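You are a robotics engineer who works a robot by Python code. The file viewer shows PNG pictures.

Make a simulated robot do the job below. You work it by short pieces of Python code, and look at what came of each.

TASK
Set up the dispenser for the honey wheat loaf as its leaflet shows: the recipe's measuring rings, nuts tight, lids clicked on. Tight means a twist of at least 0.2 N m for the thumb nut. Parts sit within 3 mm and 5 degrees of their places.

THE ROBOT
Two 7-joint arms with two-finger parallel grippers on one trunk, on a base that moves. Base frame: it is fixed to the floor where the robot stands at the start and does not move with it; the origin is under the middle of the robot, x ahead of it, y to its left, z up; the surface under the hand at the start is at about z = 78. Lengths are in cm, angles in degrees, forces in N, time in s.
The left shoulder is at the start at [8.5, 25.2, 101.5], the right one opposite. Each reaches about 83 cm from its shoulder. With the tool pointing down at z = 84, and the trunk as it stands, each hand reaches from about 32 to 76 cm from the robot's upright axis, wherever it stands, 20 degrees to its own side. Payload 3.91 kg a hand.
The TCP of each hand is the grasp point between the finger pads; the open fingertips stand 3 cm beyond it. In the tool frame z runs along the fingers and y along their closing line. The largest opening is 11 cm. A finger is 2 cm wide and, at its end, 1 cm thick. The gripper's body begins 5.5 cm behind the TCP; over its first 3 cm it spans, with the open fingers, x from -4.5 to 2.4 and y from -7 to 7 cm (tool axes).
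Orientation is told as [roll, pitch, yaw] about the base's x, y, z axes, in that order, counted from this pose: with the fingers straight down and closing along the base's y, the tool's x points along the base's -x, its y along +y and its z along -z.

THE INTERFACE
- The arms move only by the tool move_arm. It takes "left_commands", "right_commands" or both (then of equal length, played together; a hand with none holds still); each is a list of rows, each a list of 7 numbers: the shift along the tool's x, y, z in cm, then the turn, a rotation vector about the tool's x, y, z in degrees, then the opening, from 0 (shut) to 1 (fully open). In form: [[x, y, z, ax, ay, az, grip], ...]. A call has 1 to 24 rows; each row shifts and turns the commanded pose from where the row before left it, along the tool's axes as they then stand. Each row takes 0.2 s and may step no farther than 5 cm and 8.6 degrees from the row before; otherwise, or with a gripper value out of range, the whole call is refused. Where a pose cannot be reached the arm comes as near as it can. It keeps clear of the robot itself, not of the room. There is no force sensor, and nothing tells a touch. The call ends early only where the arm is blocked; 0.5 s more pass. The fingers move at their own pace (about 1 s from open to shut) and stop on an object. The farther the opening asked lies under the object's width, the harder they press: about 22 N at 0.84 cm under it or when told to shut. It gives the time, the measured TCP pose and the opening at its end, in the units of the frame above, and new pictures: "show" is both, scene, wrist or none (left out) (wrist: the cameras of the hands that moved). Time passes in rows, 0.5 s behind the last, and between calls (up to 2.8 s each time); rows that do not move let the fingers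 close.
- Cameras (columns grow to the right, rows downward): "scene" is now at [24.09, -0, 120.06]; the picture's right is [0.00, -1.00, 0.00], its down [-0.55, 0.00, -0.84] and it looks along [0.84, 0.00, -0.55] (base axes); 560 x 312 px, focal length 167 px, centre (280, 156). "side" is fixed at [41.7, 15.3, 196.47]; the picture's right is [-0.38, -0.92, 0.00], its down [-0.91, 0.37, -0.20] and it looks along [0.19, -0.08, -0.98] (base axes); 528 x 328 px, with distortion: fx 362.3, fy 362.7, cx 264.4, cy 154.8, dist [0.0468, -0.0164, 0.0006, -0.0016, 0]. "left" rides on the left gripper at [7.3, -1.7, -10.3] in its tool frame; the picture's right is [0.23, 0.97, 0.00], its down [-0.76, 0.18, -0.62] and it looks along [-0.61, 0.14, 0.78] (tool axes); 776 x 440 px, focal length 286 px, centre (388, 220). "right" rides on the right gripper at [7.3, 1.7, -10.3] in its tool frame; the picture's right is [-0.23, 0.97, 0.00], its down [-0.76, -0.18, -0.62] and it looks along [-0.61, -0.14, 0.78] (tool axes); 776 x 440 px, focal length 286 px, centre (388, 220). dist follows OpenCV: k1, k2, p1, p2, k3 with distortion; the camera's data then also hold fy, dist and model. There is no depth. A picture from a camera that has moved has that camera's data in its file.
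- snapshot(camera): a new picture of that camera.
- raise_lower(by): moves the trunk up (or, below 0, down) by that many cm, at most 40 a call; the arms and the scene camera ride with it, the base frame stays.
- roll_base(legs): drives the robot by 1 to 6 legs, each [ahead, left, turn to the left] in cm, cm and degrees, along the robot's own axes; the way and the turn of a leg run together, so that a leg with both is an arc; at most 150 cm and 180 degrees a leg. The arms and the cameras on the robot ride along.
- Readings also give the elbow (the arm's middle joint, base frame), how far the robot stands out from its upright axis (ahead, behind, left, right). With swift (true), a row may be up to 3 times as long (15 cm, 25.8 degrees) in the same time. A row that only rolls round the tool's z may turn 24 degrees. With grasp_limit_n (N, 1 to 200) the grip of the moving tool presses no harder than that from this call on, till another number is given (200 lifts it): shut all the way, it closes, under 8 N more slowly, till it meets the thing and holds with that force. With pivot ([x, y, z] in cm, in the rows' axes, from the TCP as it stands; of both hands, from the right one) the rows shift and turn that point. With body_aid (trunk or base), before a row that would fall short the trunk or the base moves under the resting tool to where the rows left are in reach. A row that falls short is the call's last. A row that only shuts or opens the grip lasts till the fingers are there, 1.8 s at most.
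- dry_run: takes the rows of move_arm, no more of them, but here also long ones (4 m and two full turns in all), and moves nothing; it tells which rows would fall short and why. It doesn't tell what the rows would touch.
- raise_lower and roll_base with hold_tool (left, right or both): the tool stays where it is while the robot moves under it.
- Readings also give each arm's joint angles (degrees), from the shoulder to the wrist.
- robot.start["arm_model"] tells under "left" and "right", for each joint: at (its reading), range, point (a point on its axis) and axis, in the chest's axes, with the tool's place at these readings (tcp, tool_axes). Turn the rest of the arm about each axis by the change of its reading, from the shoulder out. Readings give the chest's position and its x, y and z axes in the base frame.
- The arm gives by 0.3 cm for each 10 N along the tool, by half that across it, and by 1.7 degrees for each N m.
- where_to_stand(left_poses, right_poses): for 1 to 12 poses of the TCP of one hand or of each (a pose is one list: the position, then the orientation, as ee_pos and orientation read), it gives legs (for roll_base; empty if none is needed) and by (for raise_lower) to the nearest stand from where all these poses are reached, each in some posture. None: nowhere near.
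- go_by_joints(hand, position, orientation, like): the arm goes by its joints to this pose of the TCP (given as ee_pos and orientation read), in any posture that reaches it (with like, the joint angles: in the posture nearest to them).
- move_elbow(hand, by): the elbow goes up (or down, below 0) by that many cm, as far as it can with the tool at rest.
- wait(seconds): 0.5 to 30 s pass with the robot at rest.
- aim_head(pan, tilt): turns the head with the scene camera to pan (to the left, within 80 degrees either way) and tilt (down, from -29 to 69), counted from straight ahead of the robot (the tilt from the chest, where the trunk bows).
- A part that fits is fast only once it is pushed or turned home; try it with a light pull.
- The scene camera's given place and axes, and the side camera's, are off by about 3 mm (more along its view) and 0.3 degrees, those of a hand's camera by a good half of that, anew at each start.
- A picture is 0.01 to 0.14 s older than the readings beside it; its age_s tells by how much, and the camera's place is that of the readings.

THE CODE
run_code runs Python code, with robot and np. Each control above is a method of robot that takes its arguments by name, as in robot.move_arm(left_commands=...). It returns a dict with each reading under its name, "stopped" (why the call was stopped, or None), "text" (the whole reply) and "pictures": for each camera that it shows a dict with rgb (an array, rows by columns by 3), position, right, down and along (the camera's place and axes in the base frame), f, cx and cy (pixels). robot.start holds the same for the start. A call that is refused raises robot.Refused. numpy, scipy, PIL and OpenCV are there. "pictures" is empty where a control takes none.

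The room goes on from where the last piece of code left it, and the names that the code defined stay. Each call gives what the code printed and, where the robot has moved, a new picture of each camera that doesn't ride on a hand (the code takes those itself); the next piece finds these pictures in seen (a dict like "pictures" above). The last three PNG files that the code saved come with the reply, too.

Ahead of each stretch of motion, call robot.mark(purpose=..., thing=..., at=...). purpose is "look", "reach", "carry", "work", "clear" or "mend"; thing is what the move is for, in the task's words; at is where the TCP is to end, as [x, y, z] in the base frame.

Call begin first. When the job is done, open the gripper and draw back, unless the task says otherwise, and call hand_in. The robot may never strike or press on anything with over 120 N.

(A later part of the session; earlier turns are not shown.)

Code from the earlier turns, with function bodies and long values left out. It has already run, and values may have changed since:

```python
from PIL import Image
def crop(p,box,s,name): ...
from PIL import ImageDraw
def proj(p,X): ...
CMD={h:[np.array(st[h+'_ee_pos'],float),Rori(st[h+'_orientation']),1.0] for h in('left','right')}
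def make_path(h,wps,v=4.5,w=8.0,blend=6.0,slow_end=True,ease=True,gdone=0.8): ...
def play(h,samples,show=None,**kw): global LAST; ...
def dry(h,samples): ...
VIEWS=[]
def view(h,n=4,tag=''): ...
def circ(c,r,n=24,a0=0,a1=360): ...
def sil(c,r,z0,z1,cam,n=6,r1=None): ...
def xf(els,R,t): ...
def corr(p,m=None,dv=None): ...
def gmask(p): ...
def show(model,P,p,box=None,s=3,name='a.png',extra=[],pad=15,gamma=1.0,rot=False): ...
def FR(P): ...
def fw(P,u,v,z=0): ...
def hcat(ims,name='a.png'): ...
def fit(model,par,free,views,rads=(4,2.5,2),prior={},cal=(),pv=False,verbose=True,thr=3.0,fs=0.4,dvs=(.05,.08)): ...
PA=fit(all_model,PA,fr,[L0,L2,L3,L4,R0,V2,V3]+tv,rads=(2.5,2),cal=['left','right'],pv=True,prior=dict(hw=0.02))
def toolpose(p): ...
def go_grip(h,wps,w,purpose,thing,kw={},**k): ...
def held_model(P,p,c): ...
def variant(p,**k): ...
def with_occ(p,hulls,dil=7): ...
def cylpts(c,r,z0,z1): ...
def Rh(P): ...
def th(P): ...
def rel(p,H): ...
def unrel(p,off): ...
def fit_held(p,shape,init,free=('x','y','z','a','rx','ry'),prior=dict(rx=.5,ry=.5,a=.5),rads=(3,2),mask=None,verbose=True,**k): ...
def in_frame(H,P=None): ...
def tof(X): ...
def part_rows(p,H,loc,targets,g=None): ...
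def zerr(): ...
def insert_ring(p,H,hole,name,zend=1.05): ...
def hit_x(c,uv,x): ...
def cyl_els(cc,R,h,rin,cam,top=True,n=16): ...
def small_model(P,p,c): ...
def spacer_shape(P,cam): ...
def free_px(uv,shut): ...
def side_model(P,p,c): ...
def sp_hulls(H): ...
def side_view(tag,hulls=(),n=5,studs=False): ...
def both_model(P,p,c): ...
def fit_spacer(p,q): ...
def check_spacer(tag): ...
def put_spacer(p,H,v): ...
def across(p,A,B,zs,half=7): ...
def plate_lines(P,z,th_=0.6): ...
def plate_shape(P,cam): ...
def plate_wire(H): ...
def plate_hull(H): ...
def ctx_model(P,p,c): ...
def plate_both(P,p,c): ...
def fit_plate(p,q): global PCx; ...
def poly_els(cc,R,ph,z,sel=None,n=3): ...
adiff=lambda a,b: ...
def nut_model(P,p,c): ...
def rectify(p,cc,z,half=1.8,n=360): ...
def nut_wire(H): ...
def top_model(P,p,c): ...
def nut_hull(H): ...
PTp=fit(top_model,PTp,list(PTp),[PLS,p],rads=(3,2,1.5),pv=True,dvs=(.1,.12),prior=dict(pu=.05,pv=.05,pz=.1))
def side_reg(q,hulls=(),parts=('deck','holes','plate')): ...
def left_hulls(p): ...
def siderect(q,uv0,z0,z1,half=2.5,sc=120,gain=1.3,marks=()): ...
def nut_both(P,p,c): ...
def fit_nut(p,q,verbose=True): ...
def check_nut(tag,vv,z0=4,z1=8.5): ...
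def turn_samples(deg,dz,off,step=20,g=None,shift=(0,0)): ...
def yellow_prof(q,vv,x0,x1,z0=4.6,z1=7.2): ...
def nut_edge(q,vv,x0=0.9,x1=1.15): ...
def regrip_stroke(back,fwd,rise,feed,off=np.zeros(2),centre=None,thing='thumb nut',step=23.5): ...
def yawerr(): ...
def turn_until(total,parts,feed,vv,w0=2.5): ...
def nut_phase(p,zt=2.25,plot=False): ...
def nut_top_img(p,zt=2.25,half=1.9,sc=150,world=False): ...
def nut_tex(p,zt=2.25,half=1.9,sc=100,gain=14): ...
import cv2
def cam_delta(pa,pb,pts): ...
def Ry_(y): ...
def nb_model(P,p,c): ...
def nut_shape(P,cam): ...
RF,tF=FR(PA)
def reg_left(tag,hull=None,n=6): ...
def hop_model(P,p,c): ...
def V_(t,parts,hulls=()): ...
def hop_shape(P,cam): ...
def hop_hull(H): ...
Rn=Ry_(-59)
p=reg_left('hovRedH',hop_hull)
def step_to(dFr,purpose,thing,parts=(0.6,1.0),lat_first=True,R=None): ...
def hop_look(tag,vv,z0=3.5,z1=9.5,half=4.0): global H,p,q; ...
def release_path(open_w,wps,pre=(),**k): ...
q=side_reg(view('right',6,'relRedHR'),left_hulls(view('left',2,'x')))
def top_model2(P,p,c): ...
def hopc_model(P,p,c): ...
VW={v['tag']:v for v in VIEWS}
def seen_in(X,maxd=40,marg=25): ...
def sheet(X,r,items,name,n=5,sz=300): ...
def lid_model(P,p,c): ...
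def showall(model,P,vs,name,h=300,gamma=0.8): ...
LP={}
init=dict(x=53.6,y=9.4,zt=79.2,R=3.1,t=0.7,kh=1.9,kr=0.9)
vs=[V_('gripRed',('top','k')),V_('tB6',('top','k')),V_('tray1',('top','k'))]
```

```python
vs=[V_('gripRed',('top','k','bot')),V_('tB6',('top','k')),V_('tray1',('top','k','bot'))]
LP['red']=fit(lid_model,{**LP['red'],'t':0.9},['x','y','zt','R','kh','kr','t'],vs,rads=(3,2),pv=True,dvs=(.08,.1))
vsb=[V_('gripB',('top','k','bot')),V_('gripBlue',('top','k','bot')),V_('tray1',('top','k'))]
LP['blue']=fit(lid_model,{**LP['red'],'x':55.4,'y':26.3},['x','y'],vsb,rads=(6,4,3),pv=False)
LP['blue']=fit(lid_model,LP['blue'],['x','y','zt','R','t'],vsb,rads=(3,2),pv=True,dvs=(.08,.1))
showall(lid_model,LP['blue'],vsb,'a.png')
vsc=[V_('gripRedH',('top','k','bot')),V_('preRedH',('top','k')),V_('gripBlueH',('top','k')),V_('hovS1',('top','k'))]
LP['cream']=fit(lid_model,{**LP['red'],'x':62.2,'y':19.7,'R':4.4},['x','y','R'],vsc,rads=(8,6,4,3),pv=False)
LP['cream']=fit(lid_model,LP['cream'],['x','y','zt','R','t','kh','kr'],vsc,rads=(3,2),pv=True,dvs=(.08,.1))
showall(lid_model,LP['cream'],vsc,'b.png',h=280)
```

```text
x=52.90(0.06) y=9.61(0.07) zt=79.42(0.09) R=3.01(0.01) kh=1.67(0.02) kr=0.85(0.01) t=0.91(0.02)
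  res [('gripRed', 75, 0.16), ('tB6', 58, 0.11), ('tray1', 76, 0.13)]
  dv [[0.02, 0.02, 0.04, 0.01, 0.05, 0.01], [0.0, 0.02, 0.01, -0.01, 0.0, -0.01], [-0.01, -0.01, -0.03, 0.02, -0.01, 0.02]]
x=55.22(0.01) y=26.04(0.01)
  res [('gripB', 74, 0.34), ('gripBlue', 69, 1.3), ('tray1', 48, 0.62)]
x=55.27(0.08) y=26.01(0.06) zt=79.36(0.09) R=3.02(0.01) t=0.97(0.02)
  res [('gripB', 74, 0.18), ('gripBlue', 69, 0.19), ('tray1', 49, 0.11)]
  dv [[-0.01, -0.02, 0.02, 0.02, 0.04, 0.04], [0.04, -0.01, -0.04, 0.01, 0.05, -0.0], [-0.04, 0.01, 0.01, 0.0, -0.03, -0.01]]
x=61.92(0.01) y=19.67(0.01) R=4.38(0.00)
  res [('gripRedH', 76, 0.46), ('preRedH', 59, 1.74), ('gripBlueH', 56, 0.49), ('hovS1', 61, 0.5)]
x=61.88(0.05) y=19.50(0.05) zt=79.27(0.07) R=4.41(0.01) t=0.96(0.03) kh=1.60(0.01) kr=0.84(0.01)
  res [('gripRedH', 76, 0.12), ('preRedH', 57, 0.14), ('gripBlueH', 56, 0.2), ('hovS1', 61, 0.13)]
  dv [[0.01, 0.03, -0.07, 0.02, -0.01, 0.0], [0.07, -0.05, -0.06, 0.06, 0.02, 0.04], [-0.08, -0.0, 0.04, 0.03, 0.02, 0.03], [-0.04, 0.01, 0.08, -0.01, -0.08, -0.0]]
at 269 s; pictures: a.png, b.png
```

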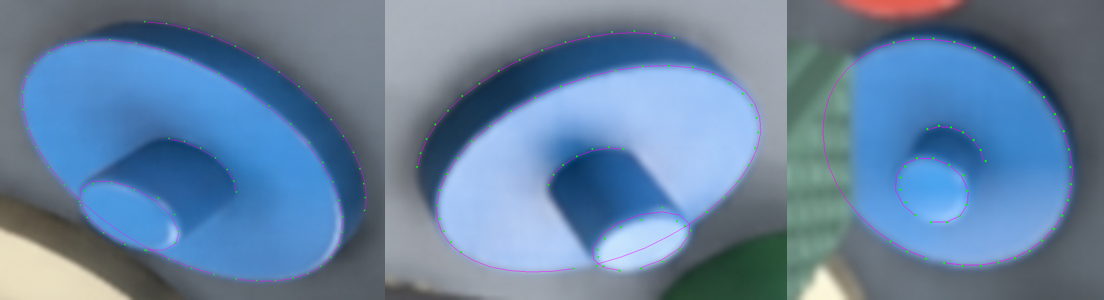

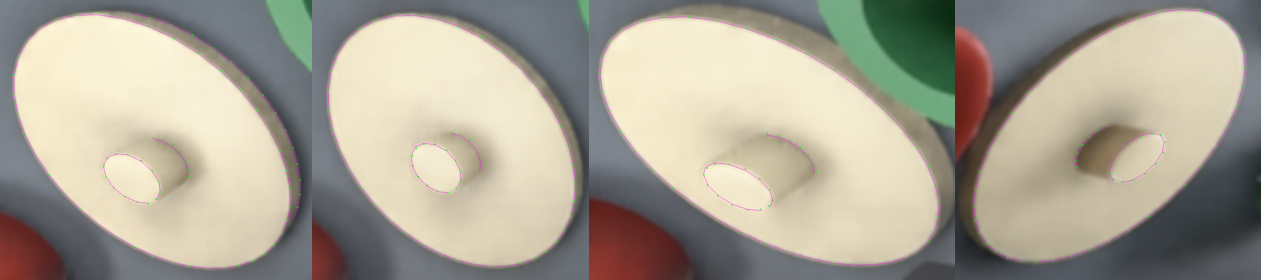

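```python
P1=CMD['left'][0]+[0,0,-0.2]; g_=CMD['left'][2]
robot.mark(purpose='clear',thing='cream hopper',at=P1.round(1).tolist()); play('left',[(P1,Rn,g_),(P1,Rn,g_),(P1,Rn,9.3/11)])
lr=np.array([LP['red']['x'],LP['red']['y'],0])
wps=[(np.array([P1[0],P1[1],113.0]),Rn,9.3/11),(np.array([55.5,5,110.5]),Rn,6/11),(lr+[0,0,97],Rn,3.0/11),(lr+[0,0,86],Rn,3.0/11),(lr+[0,0,82.62],Rn,3.0/11)]
kk=dict(v=[2.8,4.2,4.5,4.2,1.8],blend=[1.4,5,4,0])
s=make_path('left',wps,**kk); r=dry('left',s)
for x in s: print(x[0].round(1),tof(x[0]-[0,0,3]).round(1),round(x[2]*11,1))
```

```text
t=270.2 left pos [ 64.39  -7.77 106.5 ] ori [0.2, 0.2, -59.0] w 9.31 | err [ 0.1  -0.11 -0.04] [ 0.27 -0.07 -0.  ] | q [115.5, 38.5, -80.0, 81.6, 90.2, -102.0, 11.0] stopped None
15 rows; every row is in reach
[ 64.3  -7.7 108. ] [ 0.2  8.9 13.5] 9.3
[ 64.3  -7.7 110.8] [ 0.2  8.9 16.2] 9.3
[ 63.4  -6.4 112.8] [-0.9  9.9 18.2] 9.0
[ 61.1  -3.1 112.1] [-4.  12.6 17.5] 8.1
[ 58.8   0.3 111.4] [-7.1 15.3 16.9] 7.2
[ 56.6   3.5 110.3] [-10.   17.8  15.7] 6.3
[ 54.9   6.  107.3] [-12.2  19.9  12.7] 5.3
[ 54.1   7.5 103.2] [-13.4  21.1   8.6] 4.4
[53.3  8.8 99.1] [-14.5  22.2   4.5] 3.5
[52.9  9.5 94.9] [-15.   22.8   0.4] 3.0
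[52.9  9.6 90.8] [-15.1  22.9  -3.7] 3.0
[52.9  9.6 86.7] [-15.1  22.9  -7.8] 3.0
[52.9  9.6 84.6] [-15.1  22.9 -10. ] 3.0
[52.9  9.6 83.2] [-15.1  22.9 -11.3] 3.0
[52.9  9.6 82.6] [-15.1  22.9 -12. ] 3.0
at 270 s; pictures: scene, side
```

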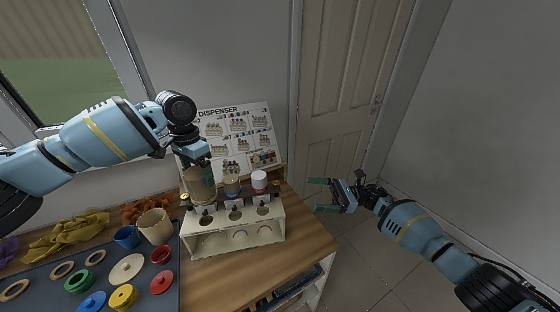

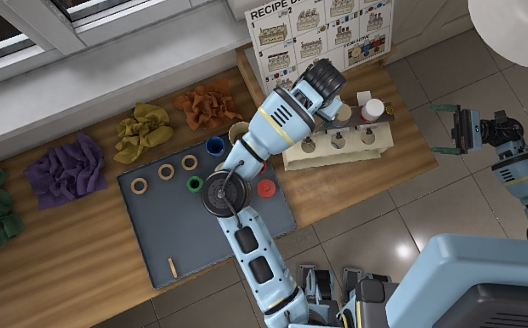

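```python
go_grip('left',wps,0.5,'reach','red lid',**kk)
gl=view('left',6,'gripRedL')
LS=dict(R=3.01,t=0.95,kh=1.64,kr=0.85)
def lid_shape(P,cam):
    a=np.degrees(np.arctan2(cam[1],cam[0]))
    return [circ([0,0,0],LS['R'],40,a+62,a+298),circ([0,0,-LS['t']],LS['R'],14,a-45,a+45),circ([0,0,LS['kh']],LS['kr'],10,a+120,a+240)]
def lid_hull(H): return [cylpts([0,0],LS['R']+0.05,-1.0,0.05)@Rh(H).T+th(H)]
H,g=fit_held(gl,lid_shape,dict(x=lr[0],y=lr[1],z=79.39,rx=0.,ry=0.,a=0.),free=('x','y','z'),rads=(5,3,2),mask=gmask(gl)); print(rel(gl,H)[0],toolpose(gl)[0])
show(held_model,H,g,(250,60,526,280),4.5,'a.png',gamma=0.9)
crop(gl,(0,0,776,440),1.6,'b.png')
```

```text
t=274.4 left pos [53.03  9.61 82.54] ori [0.0, -0.1, -59.1] w 1.65 | err [ 0.13 -0.   -0.08] [-0.09 -0.05 -0.1 ] | q [94.5, 70.8, -97.8, 117.2, 72.3, -70.6, 17.3] stopped None
x=52.94(0.01) y=9.38(0.01) z=79.38(0.03)
  res [('gripRedL', 36, 0.17)]
[-0.07  0.    3.16] [52.9   9.45 82.55]
at 274 s; pictures: scene, side, a.png, b.png
```

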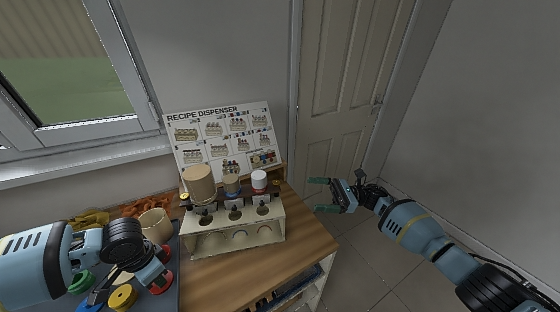

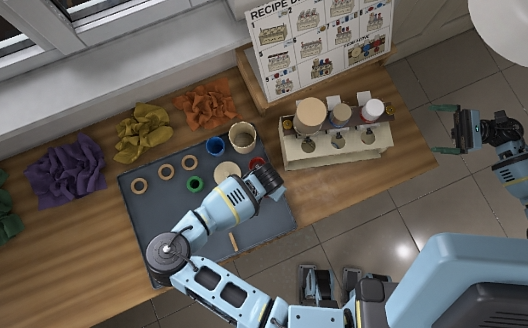

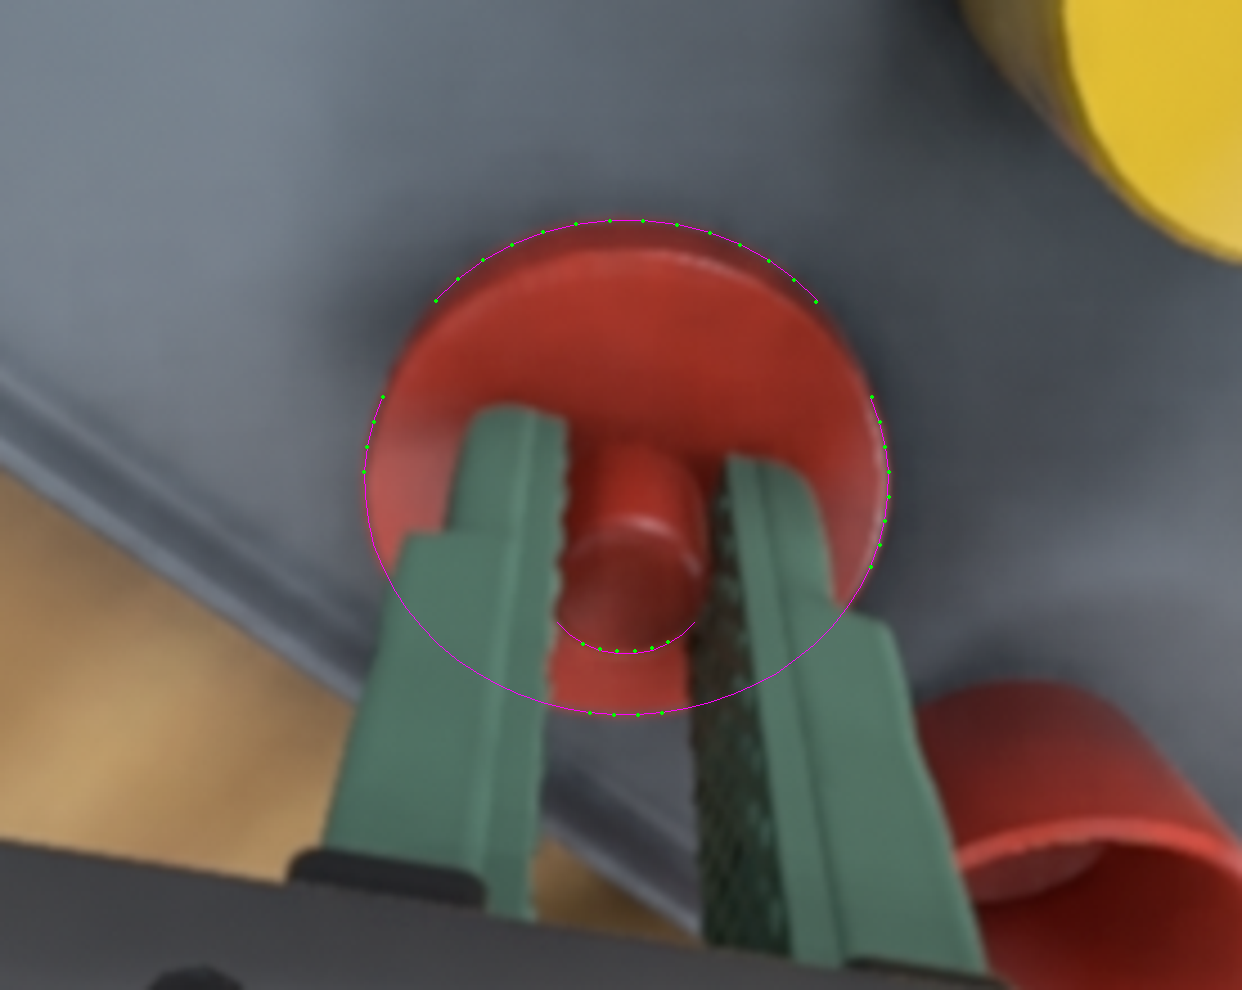

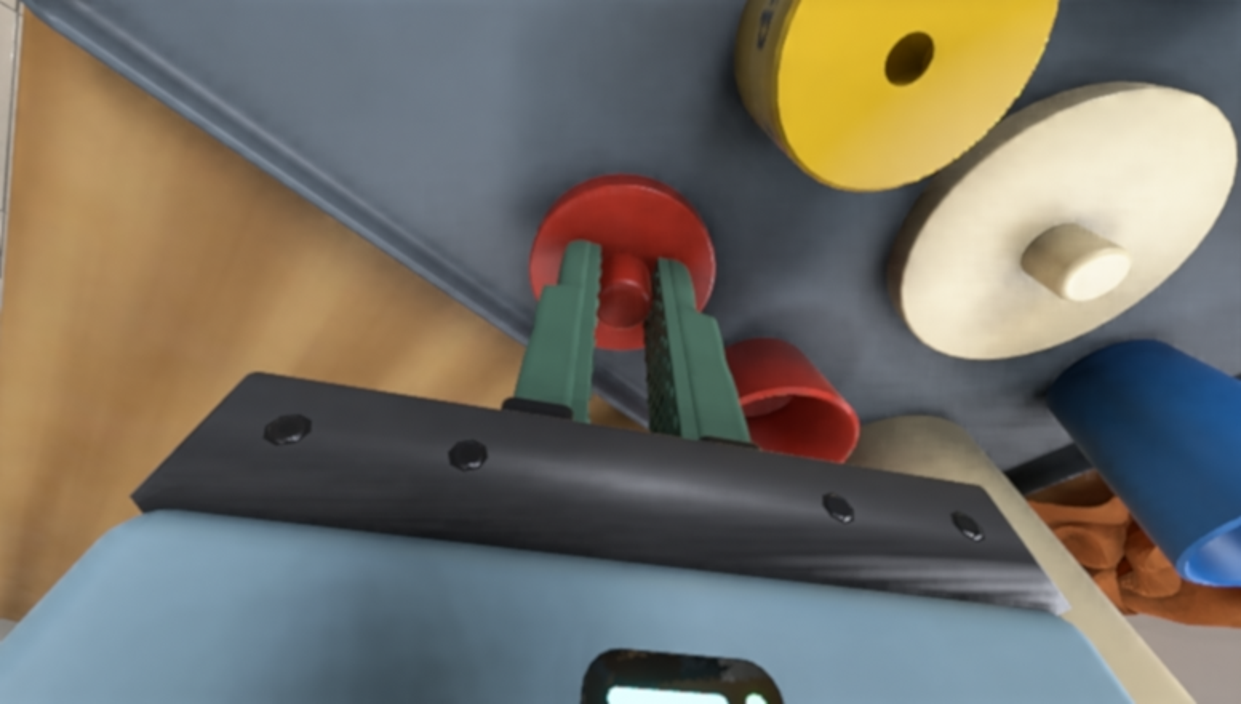

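```python
OFF=rel(gl,H); P0_=CMD['left'][0].copy()
tgt=fw(PA,0.15,-8.98,13.55)-Rn@OFF[0]; print(tgt)
wps=[(P0_+[0,0,16],Rn,None),(fw(PA,-11.5,10,17.5),Rn,None),(fw(PA,-7,-3,18.7),Rn,None),(tgt+[0,0,1.8],Rn,None),(tgt,Rn,None)]
s=make_path('left',wps,v=[4.2,4.4,4.2,3.6,1.0],blend=[6,5,4,1.2]); r=dry('left',s)
print(np.array([tof(x[0]-[0,0,4.1]).round(1) for x in s]))
def lid_look(tag,vv,z0=9.5,z1=15.5,half=4.0,free=('x','y')):
    global p,q,H
    p=view('left',6,tag); H0=unrel(p,OFF); with_occ(p,lid_hull(H0)+HOPH); fit(top_model,PTp,[],[p],rads=(3,2,1.5),pv=True,dvs=(.1,.12),verbose=False)
    H,g=fit_held(p,lid_shape,unrel(p,OFF),free=free,rads=(2,1.5),verbose=False,mask=gmask(variant(p,mask=None)) if False else GM(p)); print(in_frame(H),rel(p,H)[0],'zerr',round(zerr(),2),p['dv'])
    q=side_reg(view('right',6,tag+'R'),left_hulls(p)+lid_hull(H)+HOPH)
    hcat([show(held_model,H,g,(280,30,500,270),2.6,None,gamma=0.8,extra=[e[0] for e in top_model(PTp,p,corr(p))]),siderect(q,(0,vv),z0,z1,half=half,sc=400/half)])
def GM(p):
    v=variant(p); v.pop('mask',None); return gmask(v)
HOPH=[cylpts([0,vv],r_,4.84,4.9+h_)@RF.T+tF for vv,r_,h_ in((-9,2.75,7.0),(0,2.75,7.0),(9,4.15,11.05))]
if 'every row is in reach' in r['text']:
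    robot.mark(purpose='carry',thing='red lid',at=s[-1][0].round(1).tolist()); play('left',s)
    lid_look('hovRedL',-9)
    show(top_model,PTp,p,(100,0,676,300),2.4,'b.png',gamma=0.8)
```

```text
[ 59.78 -24.95 108.29]
17 rows; every row is in reach
[[-15.1  22.9 -10.9]
 [-15.1  22.9  -6.9]
 [-15.1  22.9  -2.9]
 [-14.9  22.3   1. ]
 [-14.4  20.4   4.6]
 [-13.6  17.4   7.4]
 [-12.7  14.3   9.9]
 [-11.7  10.9  12.2]
 [-10.5   7.3  13.5]
 [ -9.3   3.6  14. ]
 [ -7.9  -0.2  14.3]
 [ -6.   -3.5  14.5]
 [ -3.6  -5.9  14.5]
 [ -1.   -8.   14.4]
 [  0.1  -8.9  13.7]
 [  0.1  -8.9  12.9]
 [  0.1  -8.9  12.6]]
t=278.1 left pos [ 59.7  -24.99 108.34] ori [0.1, -0.1, -59.1] w 1.66 | err [-0.08 -0.04  0.05] [-0.03 -0.14 -0.1 ] | q [120.6, 10.6, -85.7, 58.6, 93.6, -98.8, 16.0] stopped None
(array([-0.04, -9.09, 13.42]), array([ 0.12,  0.05, 14.18])) [-0.04  0.    3.16] zerr 0.05 [-0.05 -0.09 -0.09  0.05 -0.03  0.09]
at 278 s; pictures: scene, side, a.png, b.png
```

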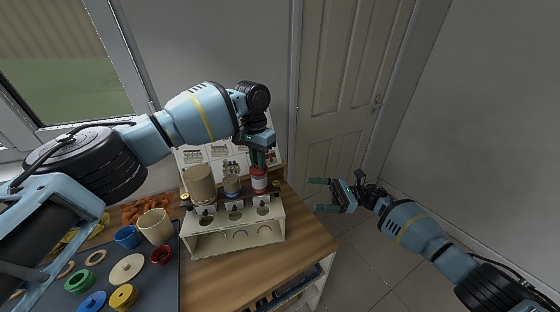

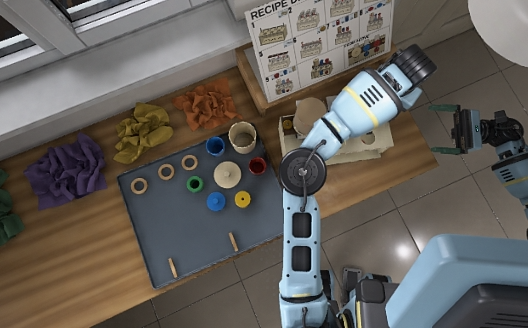

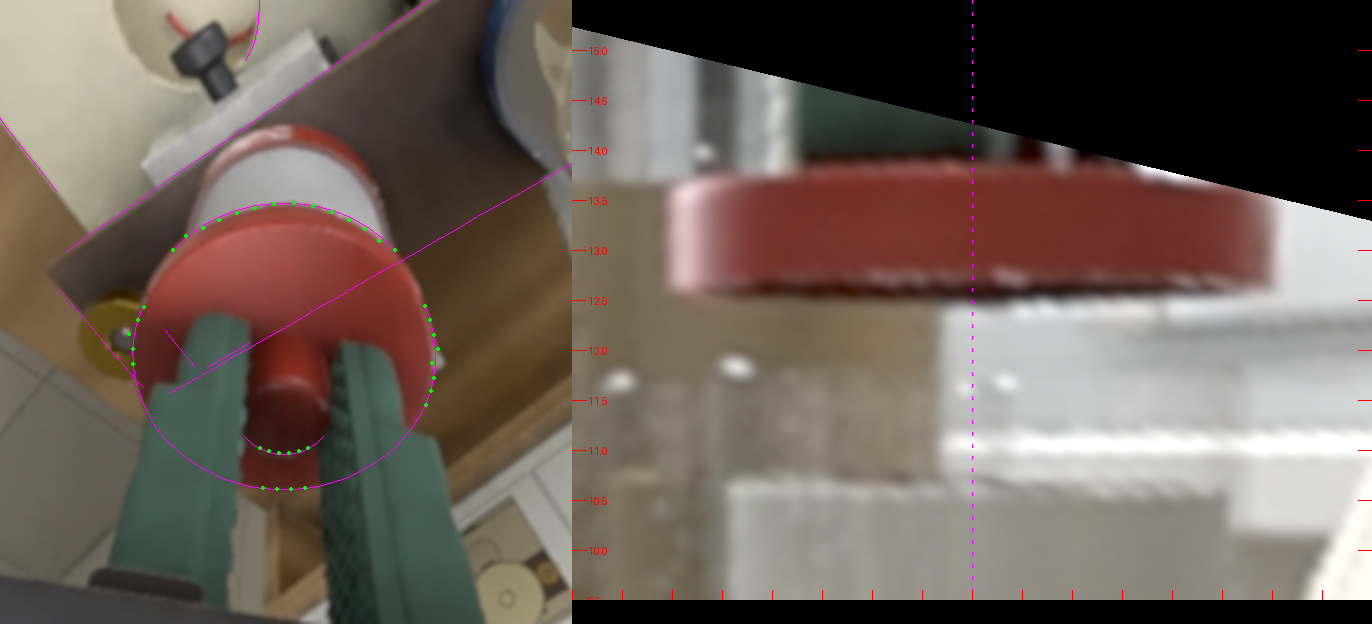

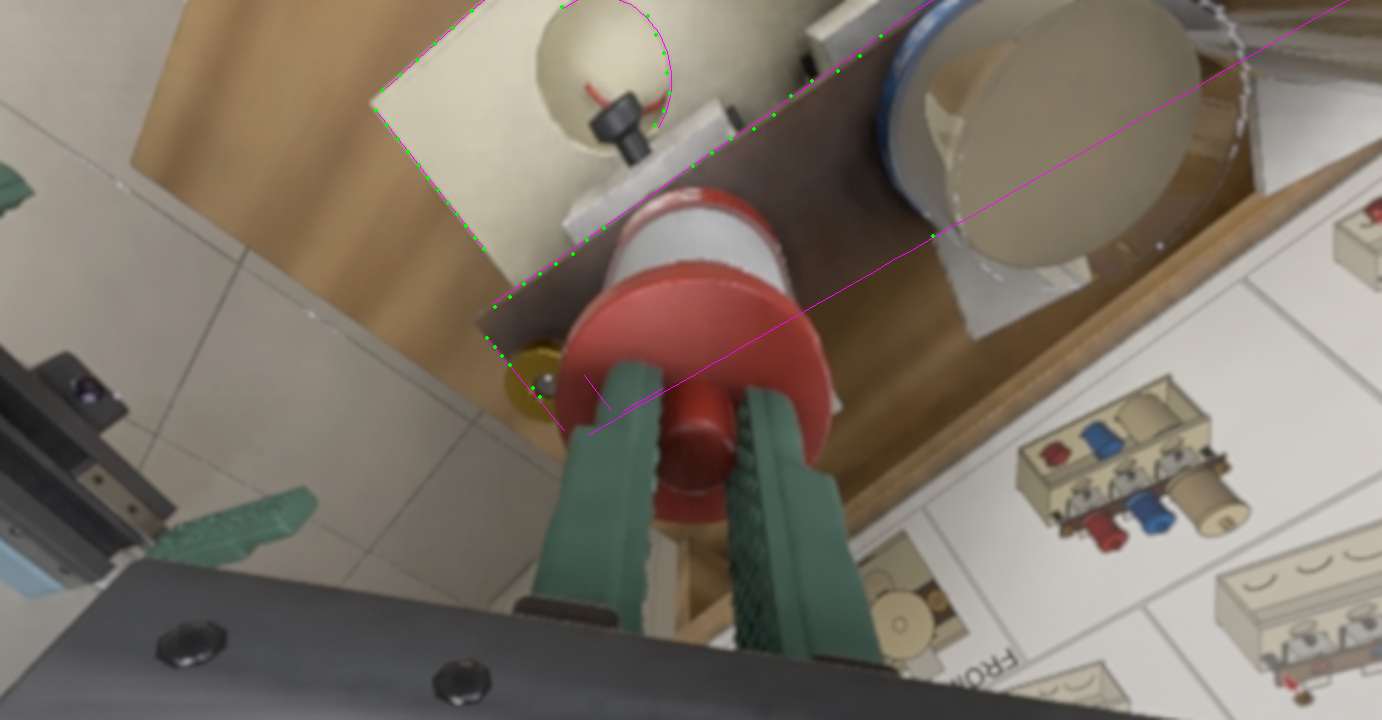

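```python
def frame_cyl_els(cc,cam,near=(),full=(),sils=(),far=()):
    a=np.degrees(np.arctan2(cam[1]-cc[1],cam[0]-cc[0])); e=[]
    for r,z,w in near: e+=[circ([*cc,z],r,16,a-w,a+w)]
    for r,z,w in far: e+=[circ([*cc,z],r,24,a+180-w,a+180+w)]
    for r,z in full: e+=[circ([*cc,z],r,36)]
    for r,z0,z1,sides in sils:
        s=sil(cc,r,z0,z1,cam,8); e+=[s[i] for i in sides]
    return e
def vis(els,c,hulls):
    """drop points hidden behind the given convex hulls (nearer to the camera)"""
    out=[]; polys=[cv2.convexHull(proj(c,B).astype(np.float32)) for B in hulls]
    for X,Tn in els:
        uv=proj(c,X); ok=np.array([all(cv2.pointPolygonTest(pl,(float(a),float(b)),True)<-2.5 for pl in polys) for a,b in uv])
        if ok.any(): out.append((X[ok],Tn[ok]))
    return out
def lidhop_model(P,p,c):
    cam=RF.T@(c['position']-tF); e=[]; L=np.array([P['lu'],P['lv']]); Hh=np.array([P['hu'],P['hv']]); zt=P['lz']; R_,t_=LS['R'],P['lt']; hs=p['hs']
    if p['hand']=='left':
        e+=frame_cyl_els(L,cam,near=[(R_,zt-t_,45)],far=[(R_,zt,118)])
        e+=frame_cyl_els(Hh,cam,near=[(hs['R'],4.9,hs.get('w',45)),(hs['Rc'],4.9+1.61,hs.get('w',45)-8)]) if hs.get('band',True) else []
        for vv,rc,zc in p.get('others',()): e+=frame_cyl_els([0,vv],cam,full=[(rc,zc)])
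    else:
        sd=p.get('sides',(0,1))
        e+=frame_cyl_els(L,cam,sils=[(R_,zt-t_+0.2,zt-0.25,sd)],near=[(R_,zt,p.get('wtop',60))] if p.get('top',True) else [])
        e+=frame_cyl_els(Hh,cam,sils=[(hs['Rc'],4.9+2.2,4.9+hs['c']-0.3,sd)])
    return xf(e,RF,tF)+p['reg']
def lid_joint(p,q,vv,hs,others=(),sides=(0,1),top=True,show_=True):
    H0=unrel(p,OFF); l0=in_frame(H0)[0]
    g=variant(p,hs=hs,others=others); g['mask']=GM(p); g['dv']=p['dv'].copy(); g['reg']=vis(top_model(PTp,p,corr(p)),corr(p),lid_hull(H0)+HOPH)
    g2=variant(q,hs=hs,sides=sides,top=top); g2['mask']=GM(q); g2['dv']=q['dv'].copy(); g2['reg']=vis(top_model(PTp,q,corr(q)),corr(q),lid_hull(H0)+HOPH+left_hulls(p))
    P=dict(lu=l0[0],lv=l0[1],lz=l0[2]+0.1,lt=1.03,hu=0.,hv=vv+0.02)
    P=fit(lidhop_model,P,['lu','lv','lz','hu','hv'],[g,g2],rads=(2.5,1.5),pv=True,dvs=(.1,.12),prior=dict(hu=.06,hv=.06))
    print('lid - hopper',round(P['lu']-P['hu'],2),round(P['lv']-P['hv'],2),'lid top',round(P['lz'],2),' in hand',toolpose(g)[1].T@(fw(PA,P['lu'],P['lv'],P['lz'])-toolpose(g)[0]))
    if show_: hcat([show(lidhop_model,P,g,(260,0,640,250),2.2,None,gamma=0.8),show(lidhop_model,P,g2,(340,0,500,190),3.2,None,gamma=0.8)],'c.png')
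    return P
HSs=dict(R=2.7,Rc=2.51,c=5.74)
PJ=lid_joint(p,q,-9,HSs,others=[(0,2.51,10.65)])
```

```text
lu=-0.03(0.02) lv=-9.07(0.02) lz=13.60(0.02) hu=0.04(0.01) hv=-8.97(0.02)
  res [('hovRedL', 134, 0.22), ('hovRedLR', 172, 0.21)]
  dv [[-0.03, -0.07, -0.2, 0.01, 0.06, 0.03], [-0.15, 0.08, 0.09, -0.03, 0.06, 0.02]]
lid - hopper -0.07 -0.1 lid top 13.6  in hand [-0.08 -0.    3.09]
at 278 s; pictures: c.png
```

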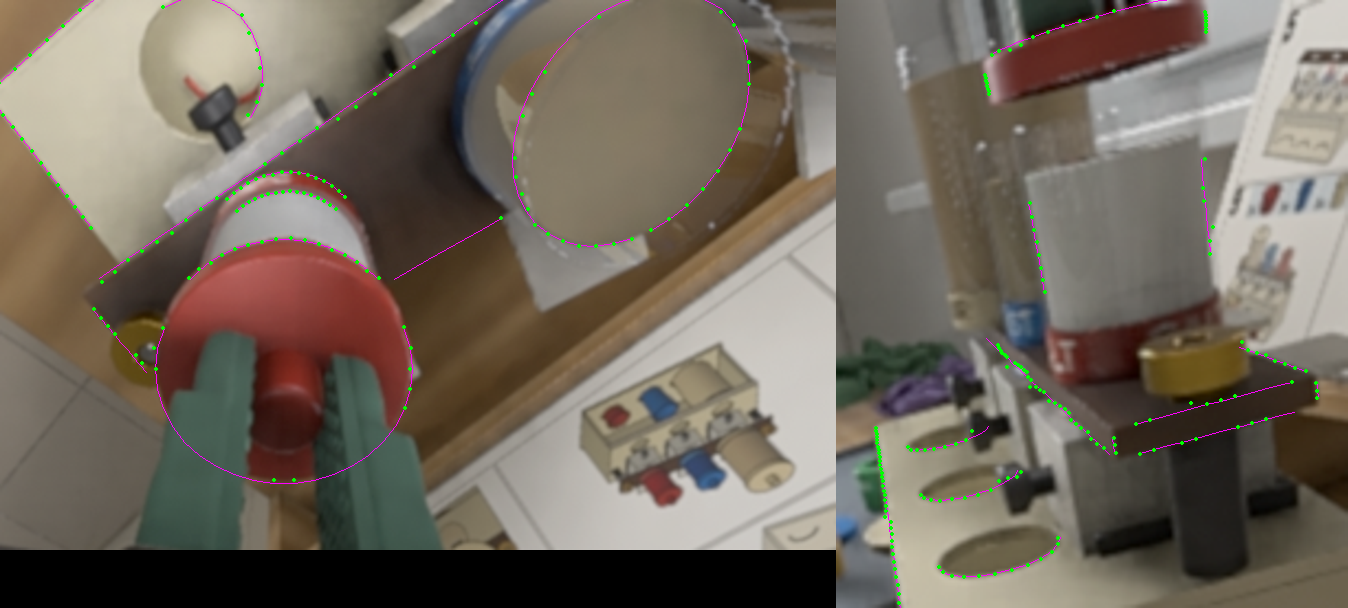

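```python
OFF=(np.array([-0.07,0,3.12]),OFF[1])
step_to([0.07,0.10,-1.1],'carry','red lid',parts=(0.25,0.55,0.85,1.0))
lid_look('onRedL',-9)
PJ=lid_joint(p,q,-9,HSs,others=[(0,2.51,10.65)],show_=False)
```

```text
t=279.2 left pos [ 59.85 -24.91 107.  ] ori [0.0, -0.1, -59.1] w 1.66 | err [-0.02 -0.04 -0.19] [-0.09 -0.05 -0.1 ] | q [119.5, 11.1, -85.8, 59.4, 93.0, -97.9, 16.3] stopped None
(array([ 0.01, -8.98, 12.37]), array([ 0.16, -0.05, 14.26])) [-0.07  0.02  3.12] zerr -0.19 [ 0.01 -0.03 -0.04 -0.    0.01  0.1 ]
lu=0.01(0.02) lv=-8.96(0.02) lz=12.44(0.02) hu=0.03(0.01) hv=-8.98(0.02)
  res [('onRedL', 136, 0.17), ('onRedLR', 175, 0.21)]
  dv [[0.0, -0.04, -0.11, -0.07, 0.1, 0.06], [-0.16, 0.08, 0.09, -0.02, 0.07, 0.01]]
lid - hopper -0.02 0.02 lid top 12.44  in hand [-0.09  0.02  3.1 ]
at 279 s; pictures: scene, side, a.png
```

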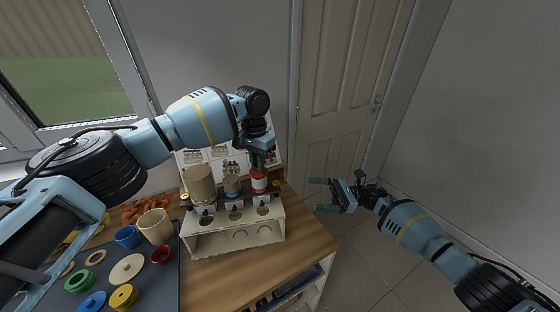

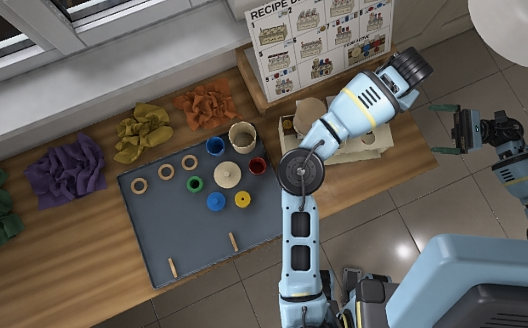

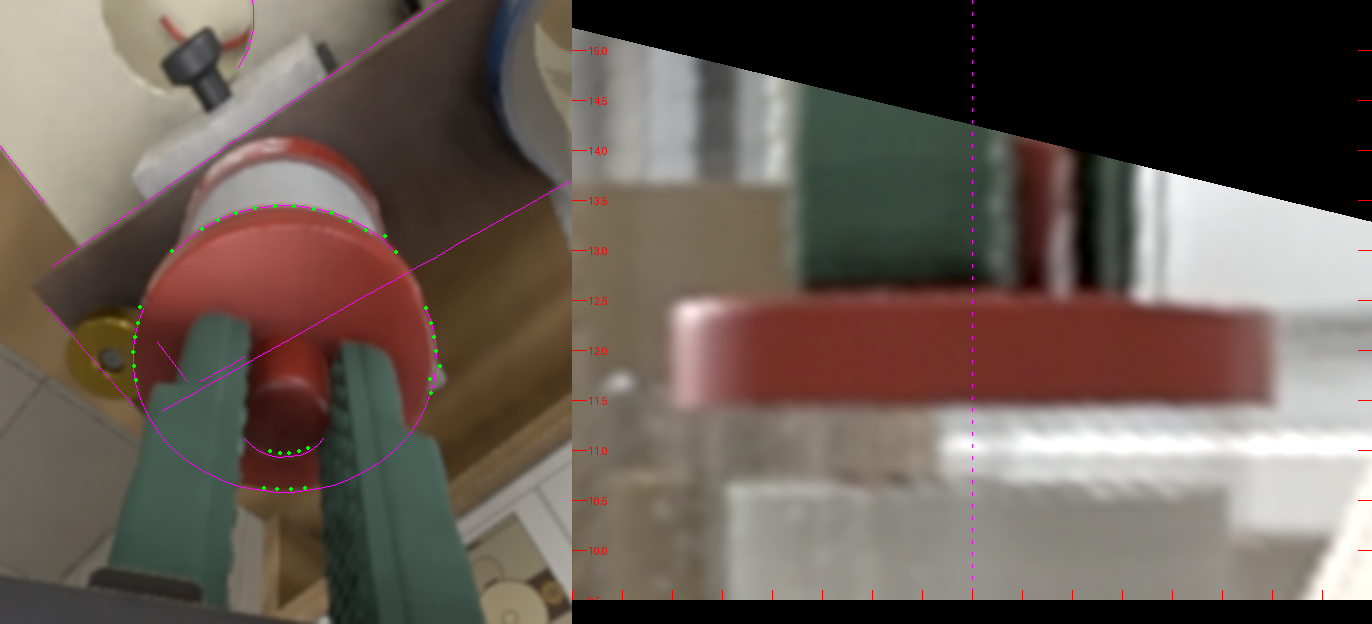

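```python
step_to([0,0,-1.3],'work','red lid',parts=(0.3,0.65,1.0))
lid_look('dnRedL',-9)
PJ=lid_joint(p,q,-9,HSs,others=[(0,2.51,10.65)],show_=False)
```

```text
t=280.1 left pos [ 59.77 -24.95 106.86] ori [0.0, -0.6, -59.1] w 1.66 | err [-0.1  -0.08  0.97] [-0.51 -0.31 -0.1 ] | q [119.0, 11.5, -85.6, 60.0, 92.4, -97.3, 16.5] stopped None
(array([ 0.02, -8.98, 12.15]), array([-0.23, -0.33, 14.23])) [-0.07  0.01  3.12] zerr 0.97 [-0.   -0.13 -0.07  0.07  0.02  0.08]
lu=0.02(0.02) lv=-8.97(0.02) lz=12.19(0.02) hu=0.02(0.01) hv=-8.96(0.02)
  res [('dnRedL', 132, 0.22), ('dnRedLR', 177, 0.16)]
  dv [[-0.01, -0.15, -0.1, 0.02, 0.08, 0.02], [-0.17, 0.01, 0.17, 0.03, 0.1, 0.01]]
lid - hopper 0.01 -0.0 lid top 12.19  in hand [-0.09  0.02  3.09]
at 280 s; pictures: scene, side, a.png
```

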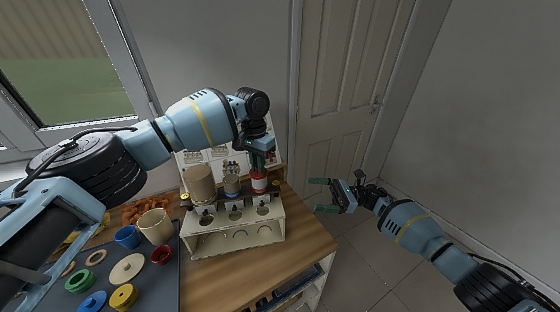

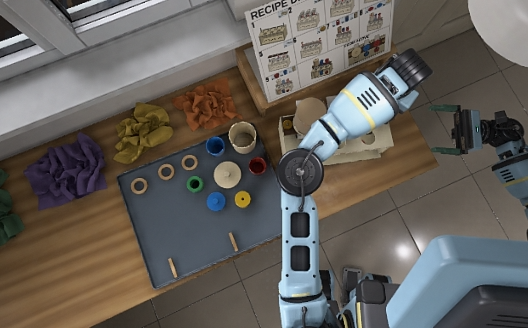

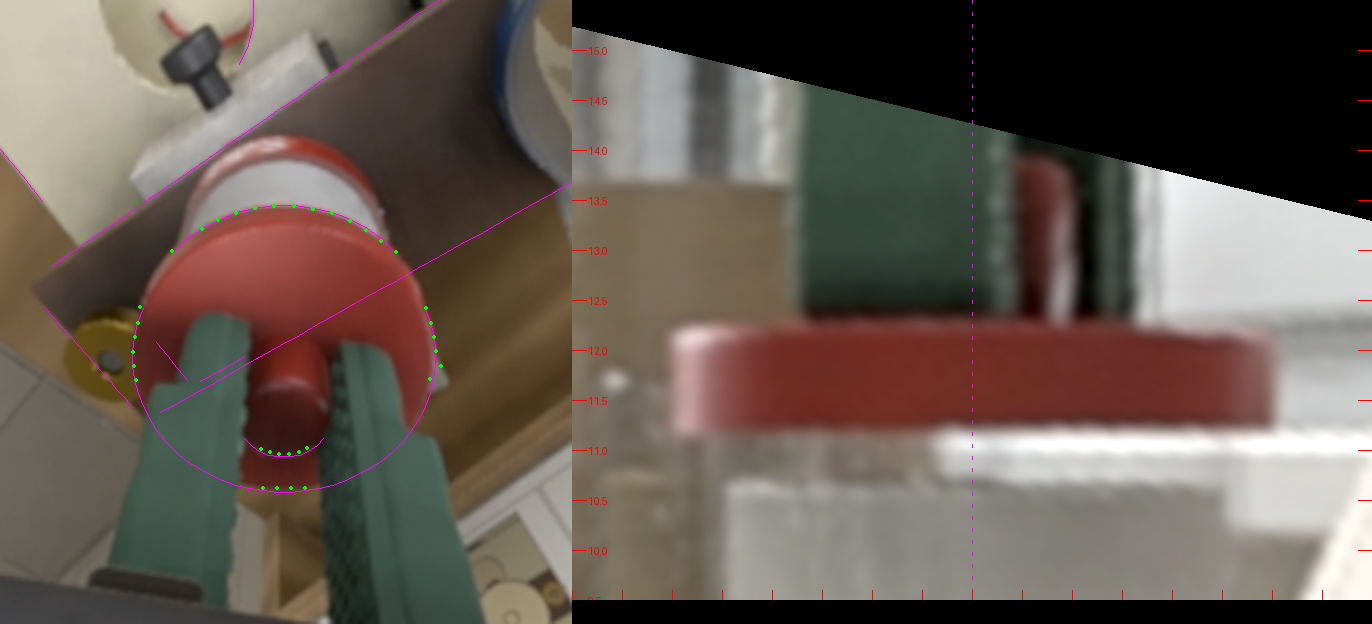

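```python
q_dn=q
step_to([0,0,1.37],'work','red lid',parts=(0.6,1.0))
lid_look('pullRedL',-9)
hcat([siderect(q_dn,(0,-9),4,13.5,half=4,sc=80),siderect(q,(0,-9),4,13.5,half=4,sc=80)],'a.png')
```

```text
t=280.9 left pos [ 59.79 -24.93 107.2 ] ori [-0.1, -0.1, -59.1] w 1.66 | err [-0.08 -0.06 -0.06] [-0.14  0.03 -0.1 ] | q [119.4, 11.0, -85.3, 59.2, 92.6, -98.3, 16.2] stopped None
(array([ 0.26, -8.92, 12.58]), array([ 0.12, -0.11, 14.29])) [-0.07  0.01  3.12] zerr -0.06 [-0.02  0.01  0.01 -0.   -0.01  0.06]
at 281 s; pictures: scene, side, a.png
```

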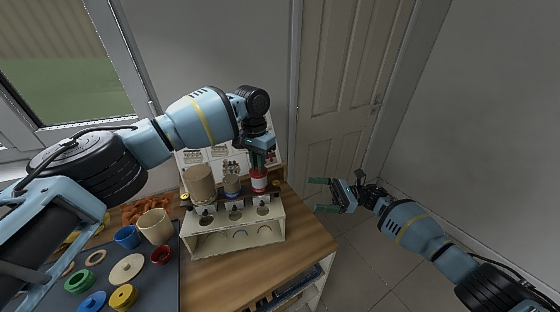

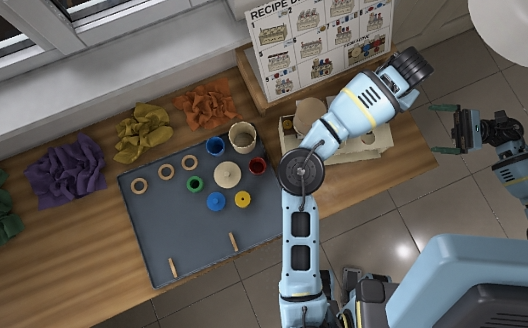

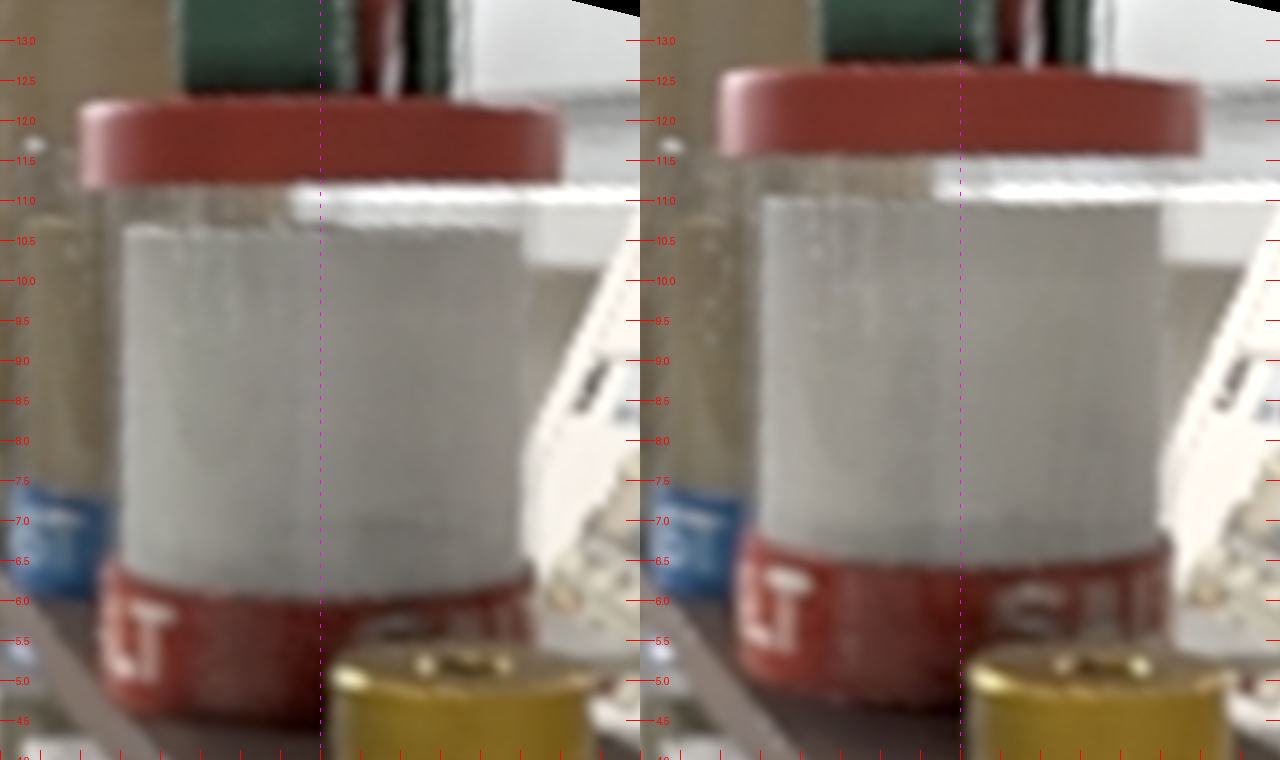

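```python
P1=CMD['left'][0]+[0,0,-0.55]; g_=CMD['left'][2]
robot.mark(purpose='clear',thing='red lid',at=P1.round(1).tolist()); play('left',[(P1,Rn,g_),(P1,Rn,g_),(P1,Rn,3.0/11)])
lb=np.array([LP['blue']['x']-0.08,LP['blue']['y']+0.03,0])
wps=[(np.array([P1[0],P1[1],110.8]),Rn,None),(fw(PA,-10.5,1,18.5),Rn,None),(lb+[-0.5,-7,101],Rn,None),(lb+[0,0,90],Rn,None),(lb+[0,0,86],Rn,None),(lb+[0,0,82.62],Rn,None)]
kk=dict(v=[2.2,4.2,4.7,4.5,3.5,1.8],blend=[1.4,5,6,2,0])
s=make_path('left',wps,**kk); r=dry('left',s)
print(np.array([tof(x[0]-[0,0,3]).round(1) for x in s]))
go_grip('left',wps,0.5,'reach','blue lid',**kk)
gl=view('left',6,'gripBlueL')
H,g=fit_held(gl,lid_shape,unrel(gl,OFF),free=('x','y','z'),rads=(5,3,2),mask=GM(gl)); print(rel(gl,H)[0],toolpose(gl)[0])
show(held_model,H,g,(150,20,626,300),2.6,'a.png',gamma=0.9)
q=side_reg(view('right',6,'redLidOnR'),HOPH); siderect(q,(0,-9),4,14,half=4,sc=70).save('b.png')
```

```text
t=281.8 left pos [ 59.71 -24.9  106.84] ori [0.0, -0.3, -59.1] w 2.98 | err [-0.16 -0.03  0.13] [-0.26 -0.15 -0.1 ] | q [119.0, 11.3, -85.3, 59.9, 92.3, -97.8, 16.6] stopped None
20 rows; every row is in reach
[[  0.2  -8.8  13.3]
 [  0.1  -8.8  15.4]
 [ -2.2  -6.6  16.1]
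 [ -5.2  -3.9  15.9]
 [ -8.1  -1.1  15.6]
 [-10.3   2.3  15. ]
 [-11.4   6.5  13.9]
 [-12.1  10.8  12.7]
 [-12.8  15.1  11.4]
 [-13.5  19.4  10.2]
 [-14.2  23.6   9. ]
 [-14.9  27.9   7.7]
 [-15.6  31.8   5.6]
 [-16.1  34.8   2.6]
 [-16.5  37.1  -1. ]
 [-16.9  39.1  -4.8]
 [-16.9  39.4  -8.1]
 [-16.9  39.4 -10.1]
 [-16.9  39.4 -11.4]
 [-16.9  39.4 -12. ]]
t=286.6 left pos [55.32 25.96 82.6 ] ori [-0.3, 0.1, -59.1] w 1.65 | err [ 0.13 -0.08 -0.02] [-0.07  0.31 -0.1 ] | q [93.2, 91.4, -98.2, 110.3, 80.1, -63.6, -11.3] stopped None
x=55.31(0.01) y=25.96(0.01) z=79.36(0.03)
  res [('gripBlueL', 37, 0.12)]
[-0.02  0.01  3.31] [55.3  25.97 82.67]
at 287 s; pictures: scene, side, a.png, b.png
```

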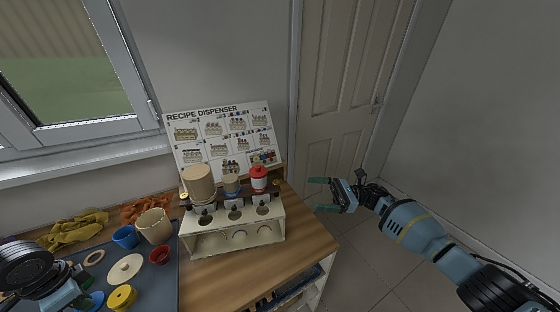

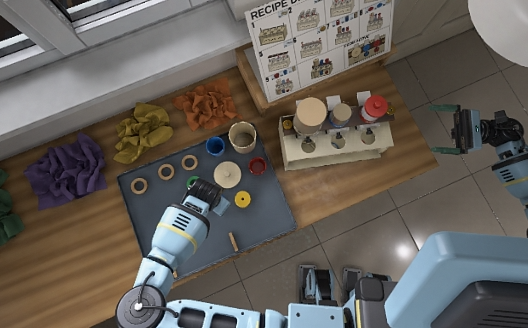

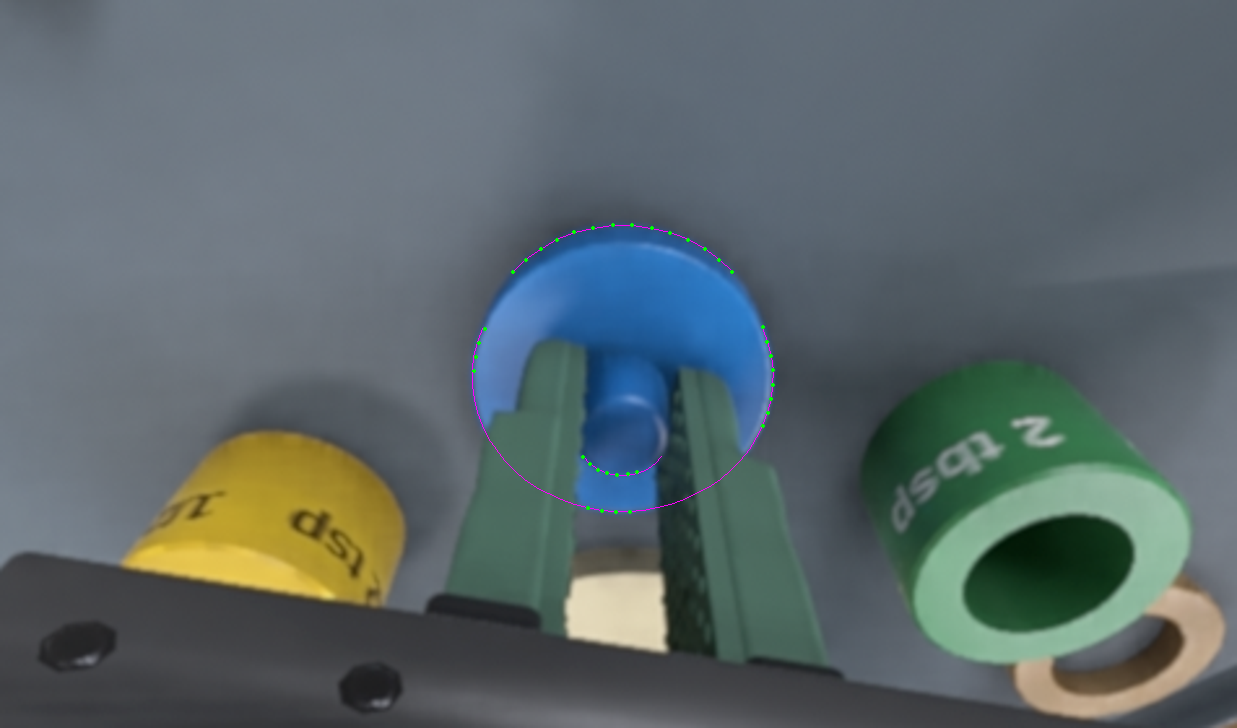

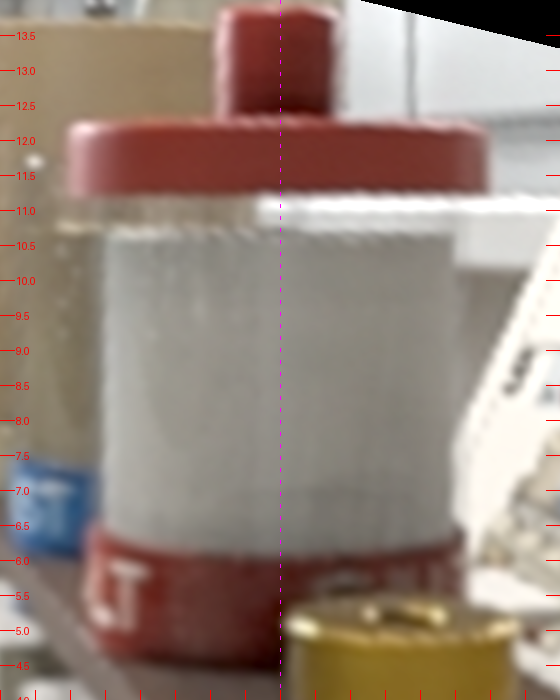

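```python
OFF=(np.array([-0.04,0.01,3.27]),rel(gl,H)[1]); P0_=CMD['left'][0].copy()
HOPH[0]=cylpts([0,-9],3.05,4.84,12.3)@RF.T+tF
tgt=fw(PA,0.12,0.07,13.45)-Rn@OFF[0]; print(tgt)
wps=[(P0_+[0,0,12],Rn,None),(fw(PA,-13,16,16),Rn,None),(fw(PA,-8.5,2.5,18.6),Rn,None),(tgt+[0,0,1.8],Rn,None),(tgt,Rn,None)]
s=make_path('left',wps,v=[4.2,4.6,4.2,3.4,1.0],blend=[6,6,4,1.2]); r=dry('left',s)
print(np.array([tof(x[0]-[0,0,4.3]).round(1) for x in s]))
if 'every row is in reach' in r['text']:
    robot.mark(purpose='carry',thing='blue lid',at=s[-1][0].round(1).tolist()); play('left',s)
    lid_look('hovBlueL',0)
    PJ=lid_joint(p,q,0,HSs,others=[(9,3.93,14.82)],sides=(0,),top=False)
```

```text
[ 61.99 -16.2  108.3 ]
18 rows; every row is in reach
[[-16.9  39.4 -11. ]
 [-16.9  39.4  -7. ]
 [-16.8  38.6  -3.1]
 [-16.4  36.1   0.3]
 [-15.7  32.4   2.6]
 [-15.1  28.6   4.7]
 [-14.5  24.8   6.8]
 [-13.8  21.    8.9]
 [-13.   17.1  10.8]
 [-12.   13.3  12.1]
 [-10.8   9.5  12.9]
 [ -9.6   5.8  13.7]
 [ -7.3   2.7  14.2]
 [ -4.4   1.4  14.3]
 [ -1.3   0.5  14.2]
 [  0.1   0.1  13.5]
 [  0.1   0.1  12.8]
 [  0.1   0.1  12.4]]
t=290.6 left pos [ 61.87 -16.3  108.35] ori [-0.1, 0.0, -59.2] w 1.65 | err [-0.12 -0.1   0.05] [-0.05  0.09 -0.2 ] | q [120.8, 26.0, -85.2, 73.6, 94.5, -99.8, 15.8] stopped None
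(array([-0.07, -0.02, 13.32]), array([ 0.24,  0.12, 14.17])) [-0.   -0.    3.27] zerr 0.05 [-0.03 -0.1  -0.03  0.06 -0.04  0.11]
lu=-0.09(0.03) lv=-0.02(0.02) lz=13.42(0.09) hu=0.03(0.01) hv=-0.05(0.02)
  res [('hovBlueL', 152, 0.16), ('hovBlueLR', 131, 0.22)]
  dv [[-0.06, -0.11, -0.08, 0.01, 0.03, 0.14], [-0.09, 0.05, 0.18, -0.09, 0.14, 0.1]]
lid - hopper -0.12 0.02 lid top 13.42  in hand [-0.02 -0.    3.21]
at 291 s; pictures: scene, side, a.png, c.png
```

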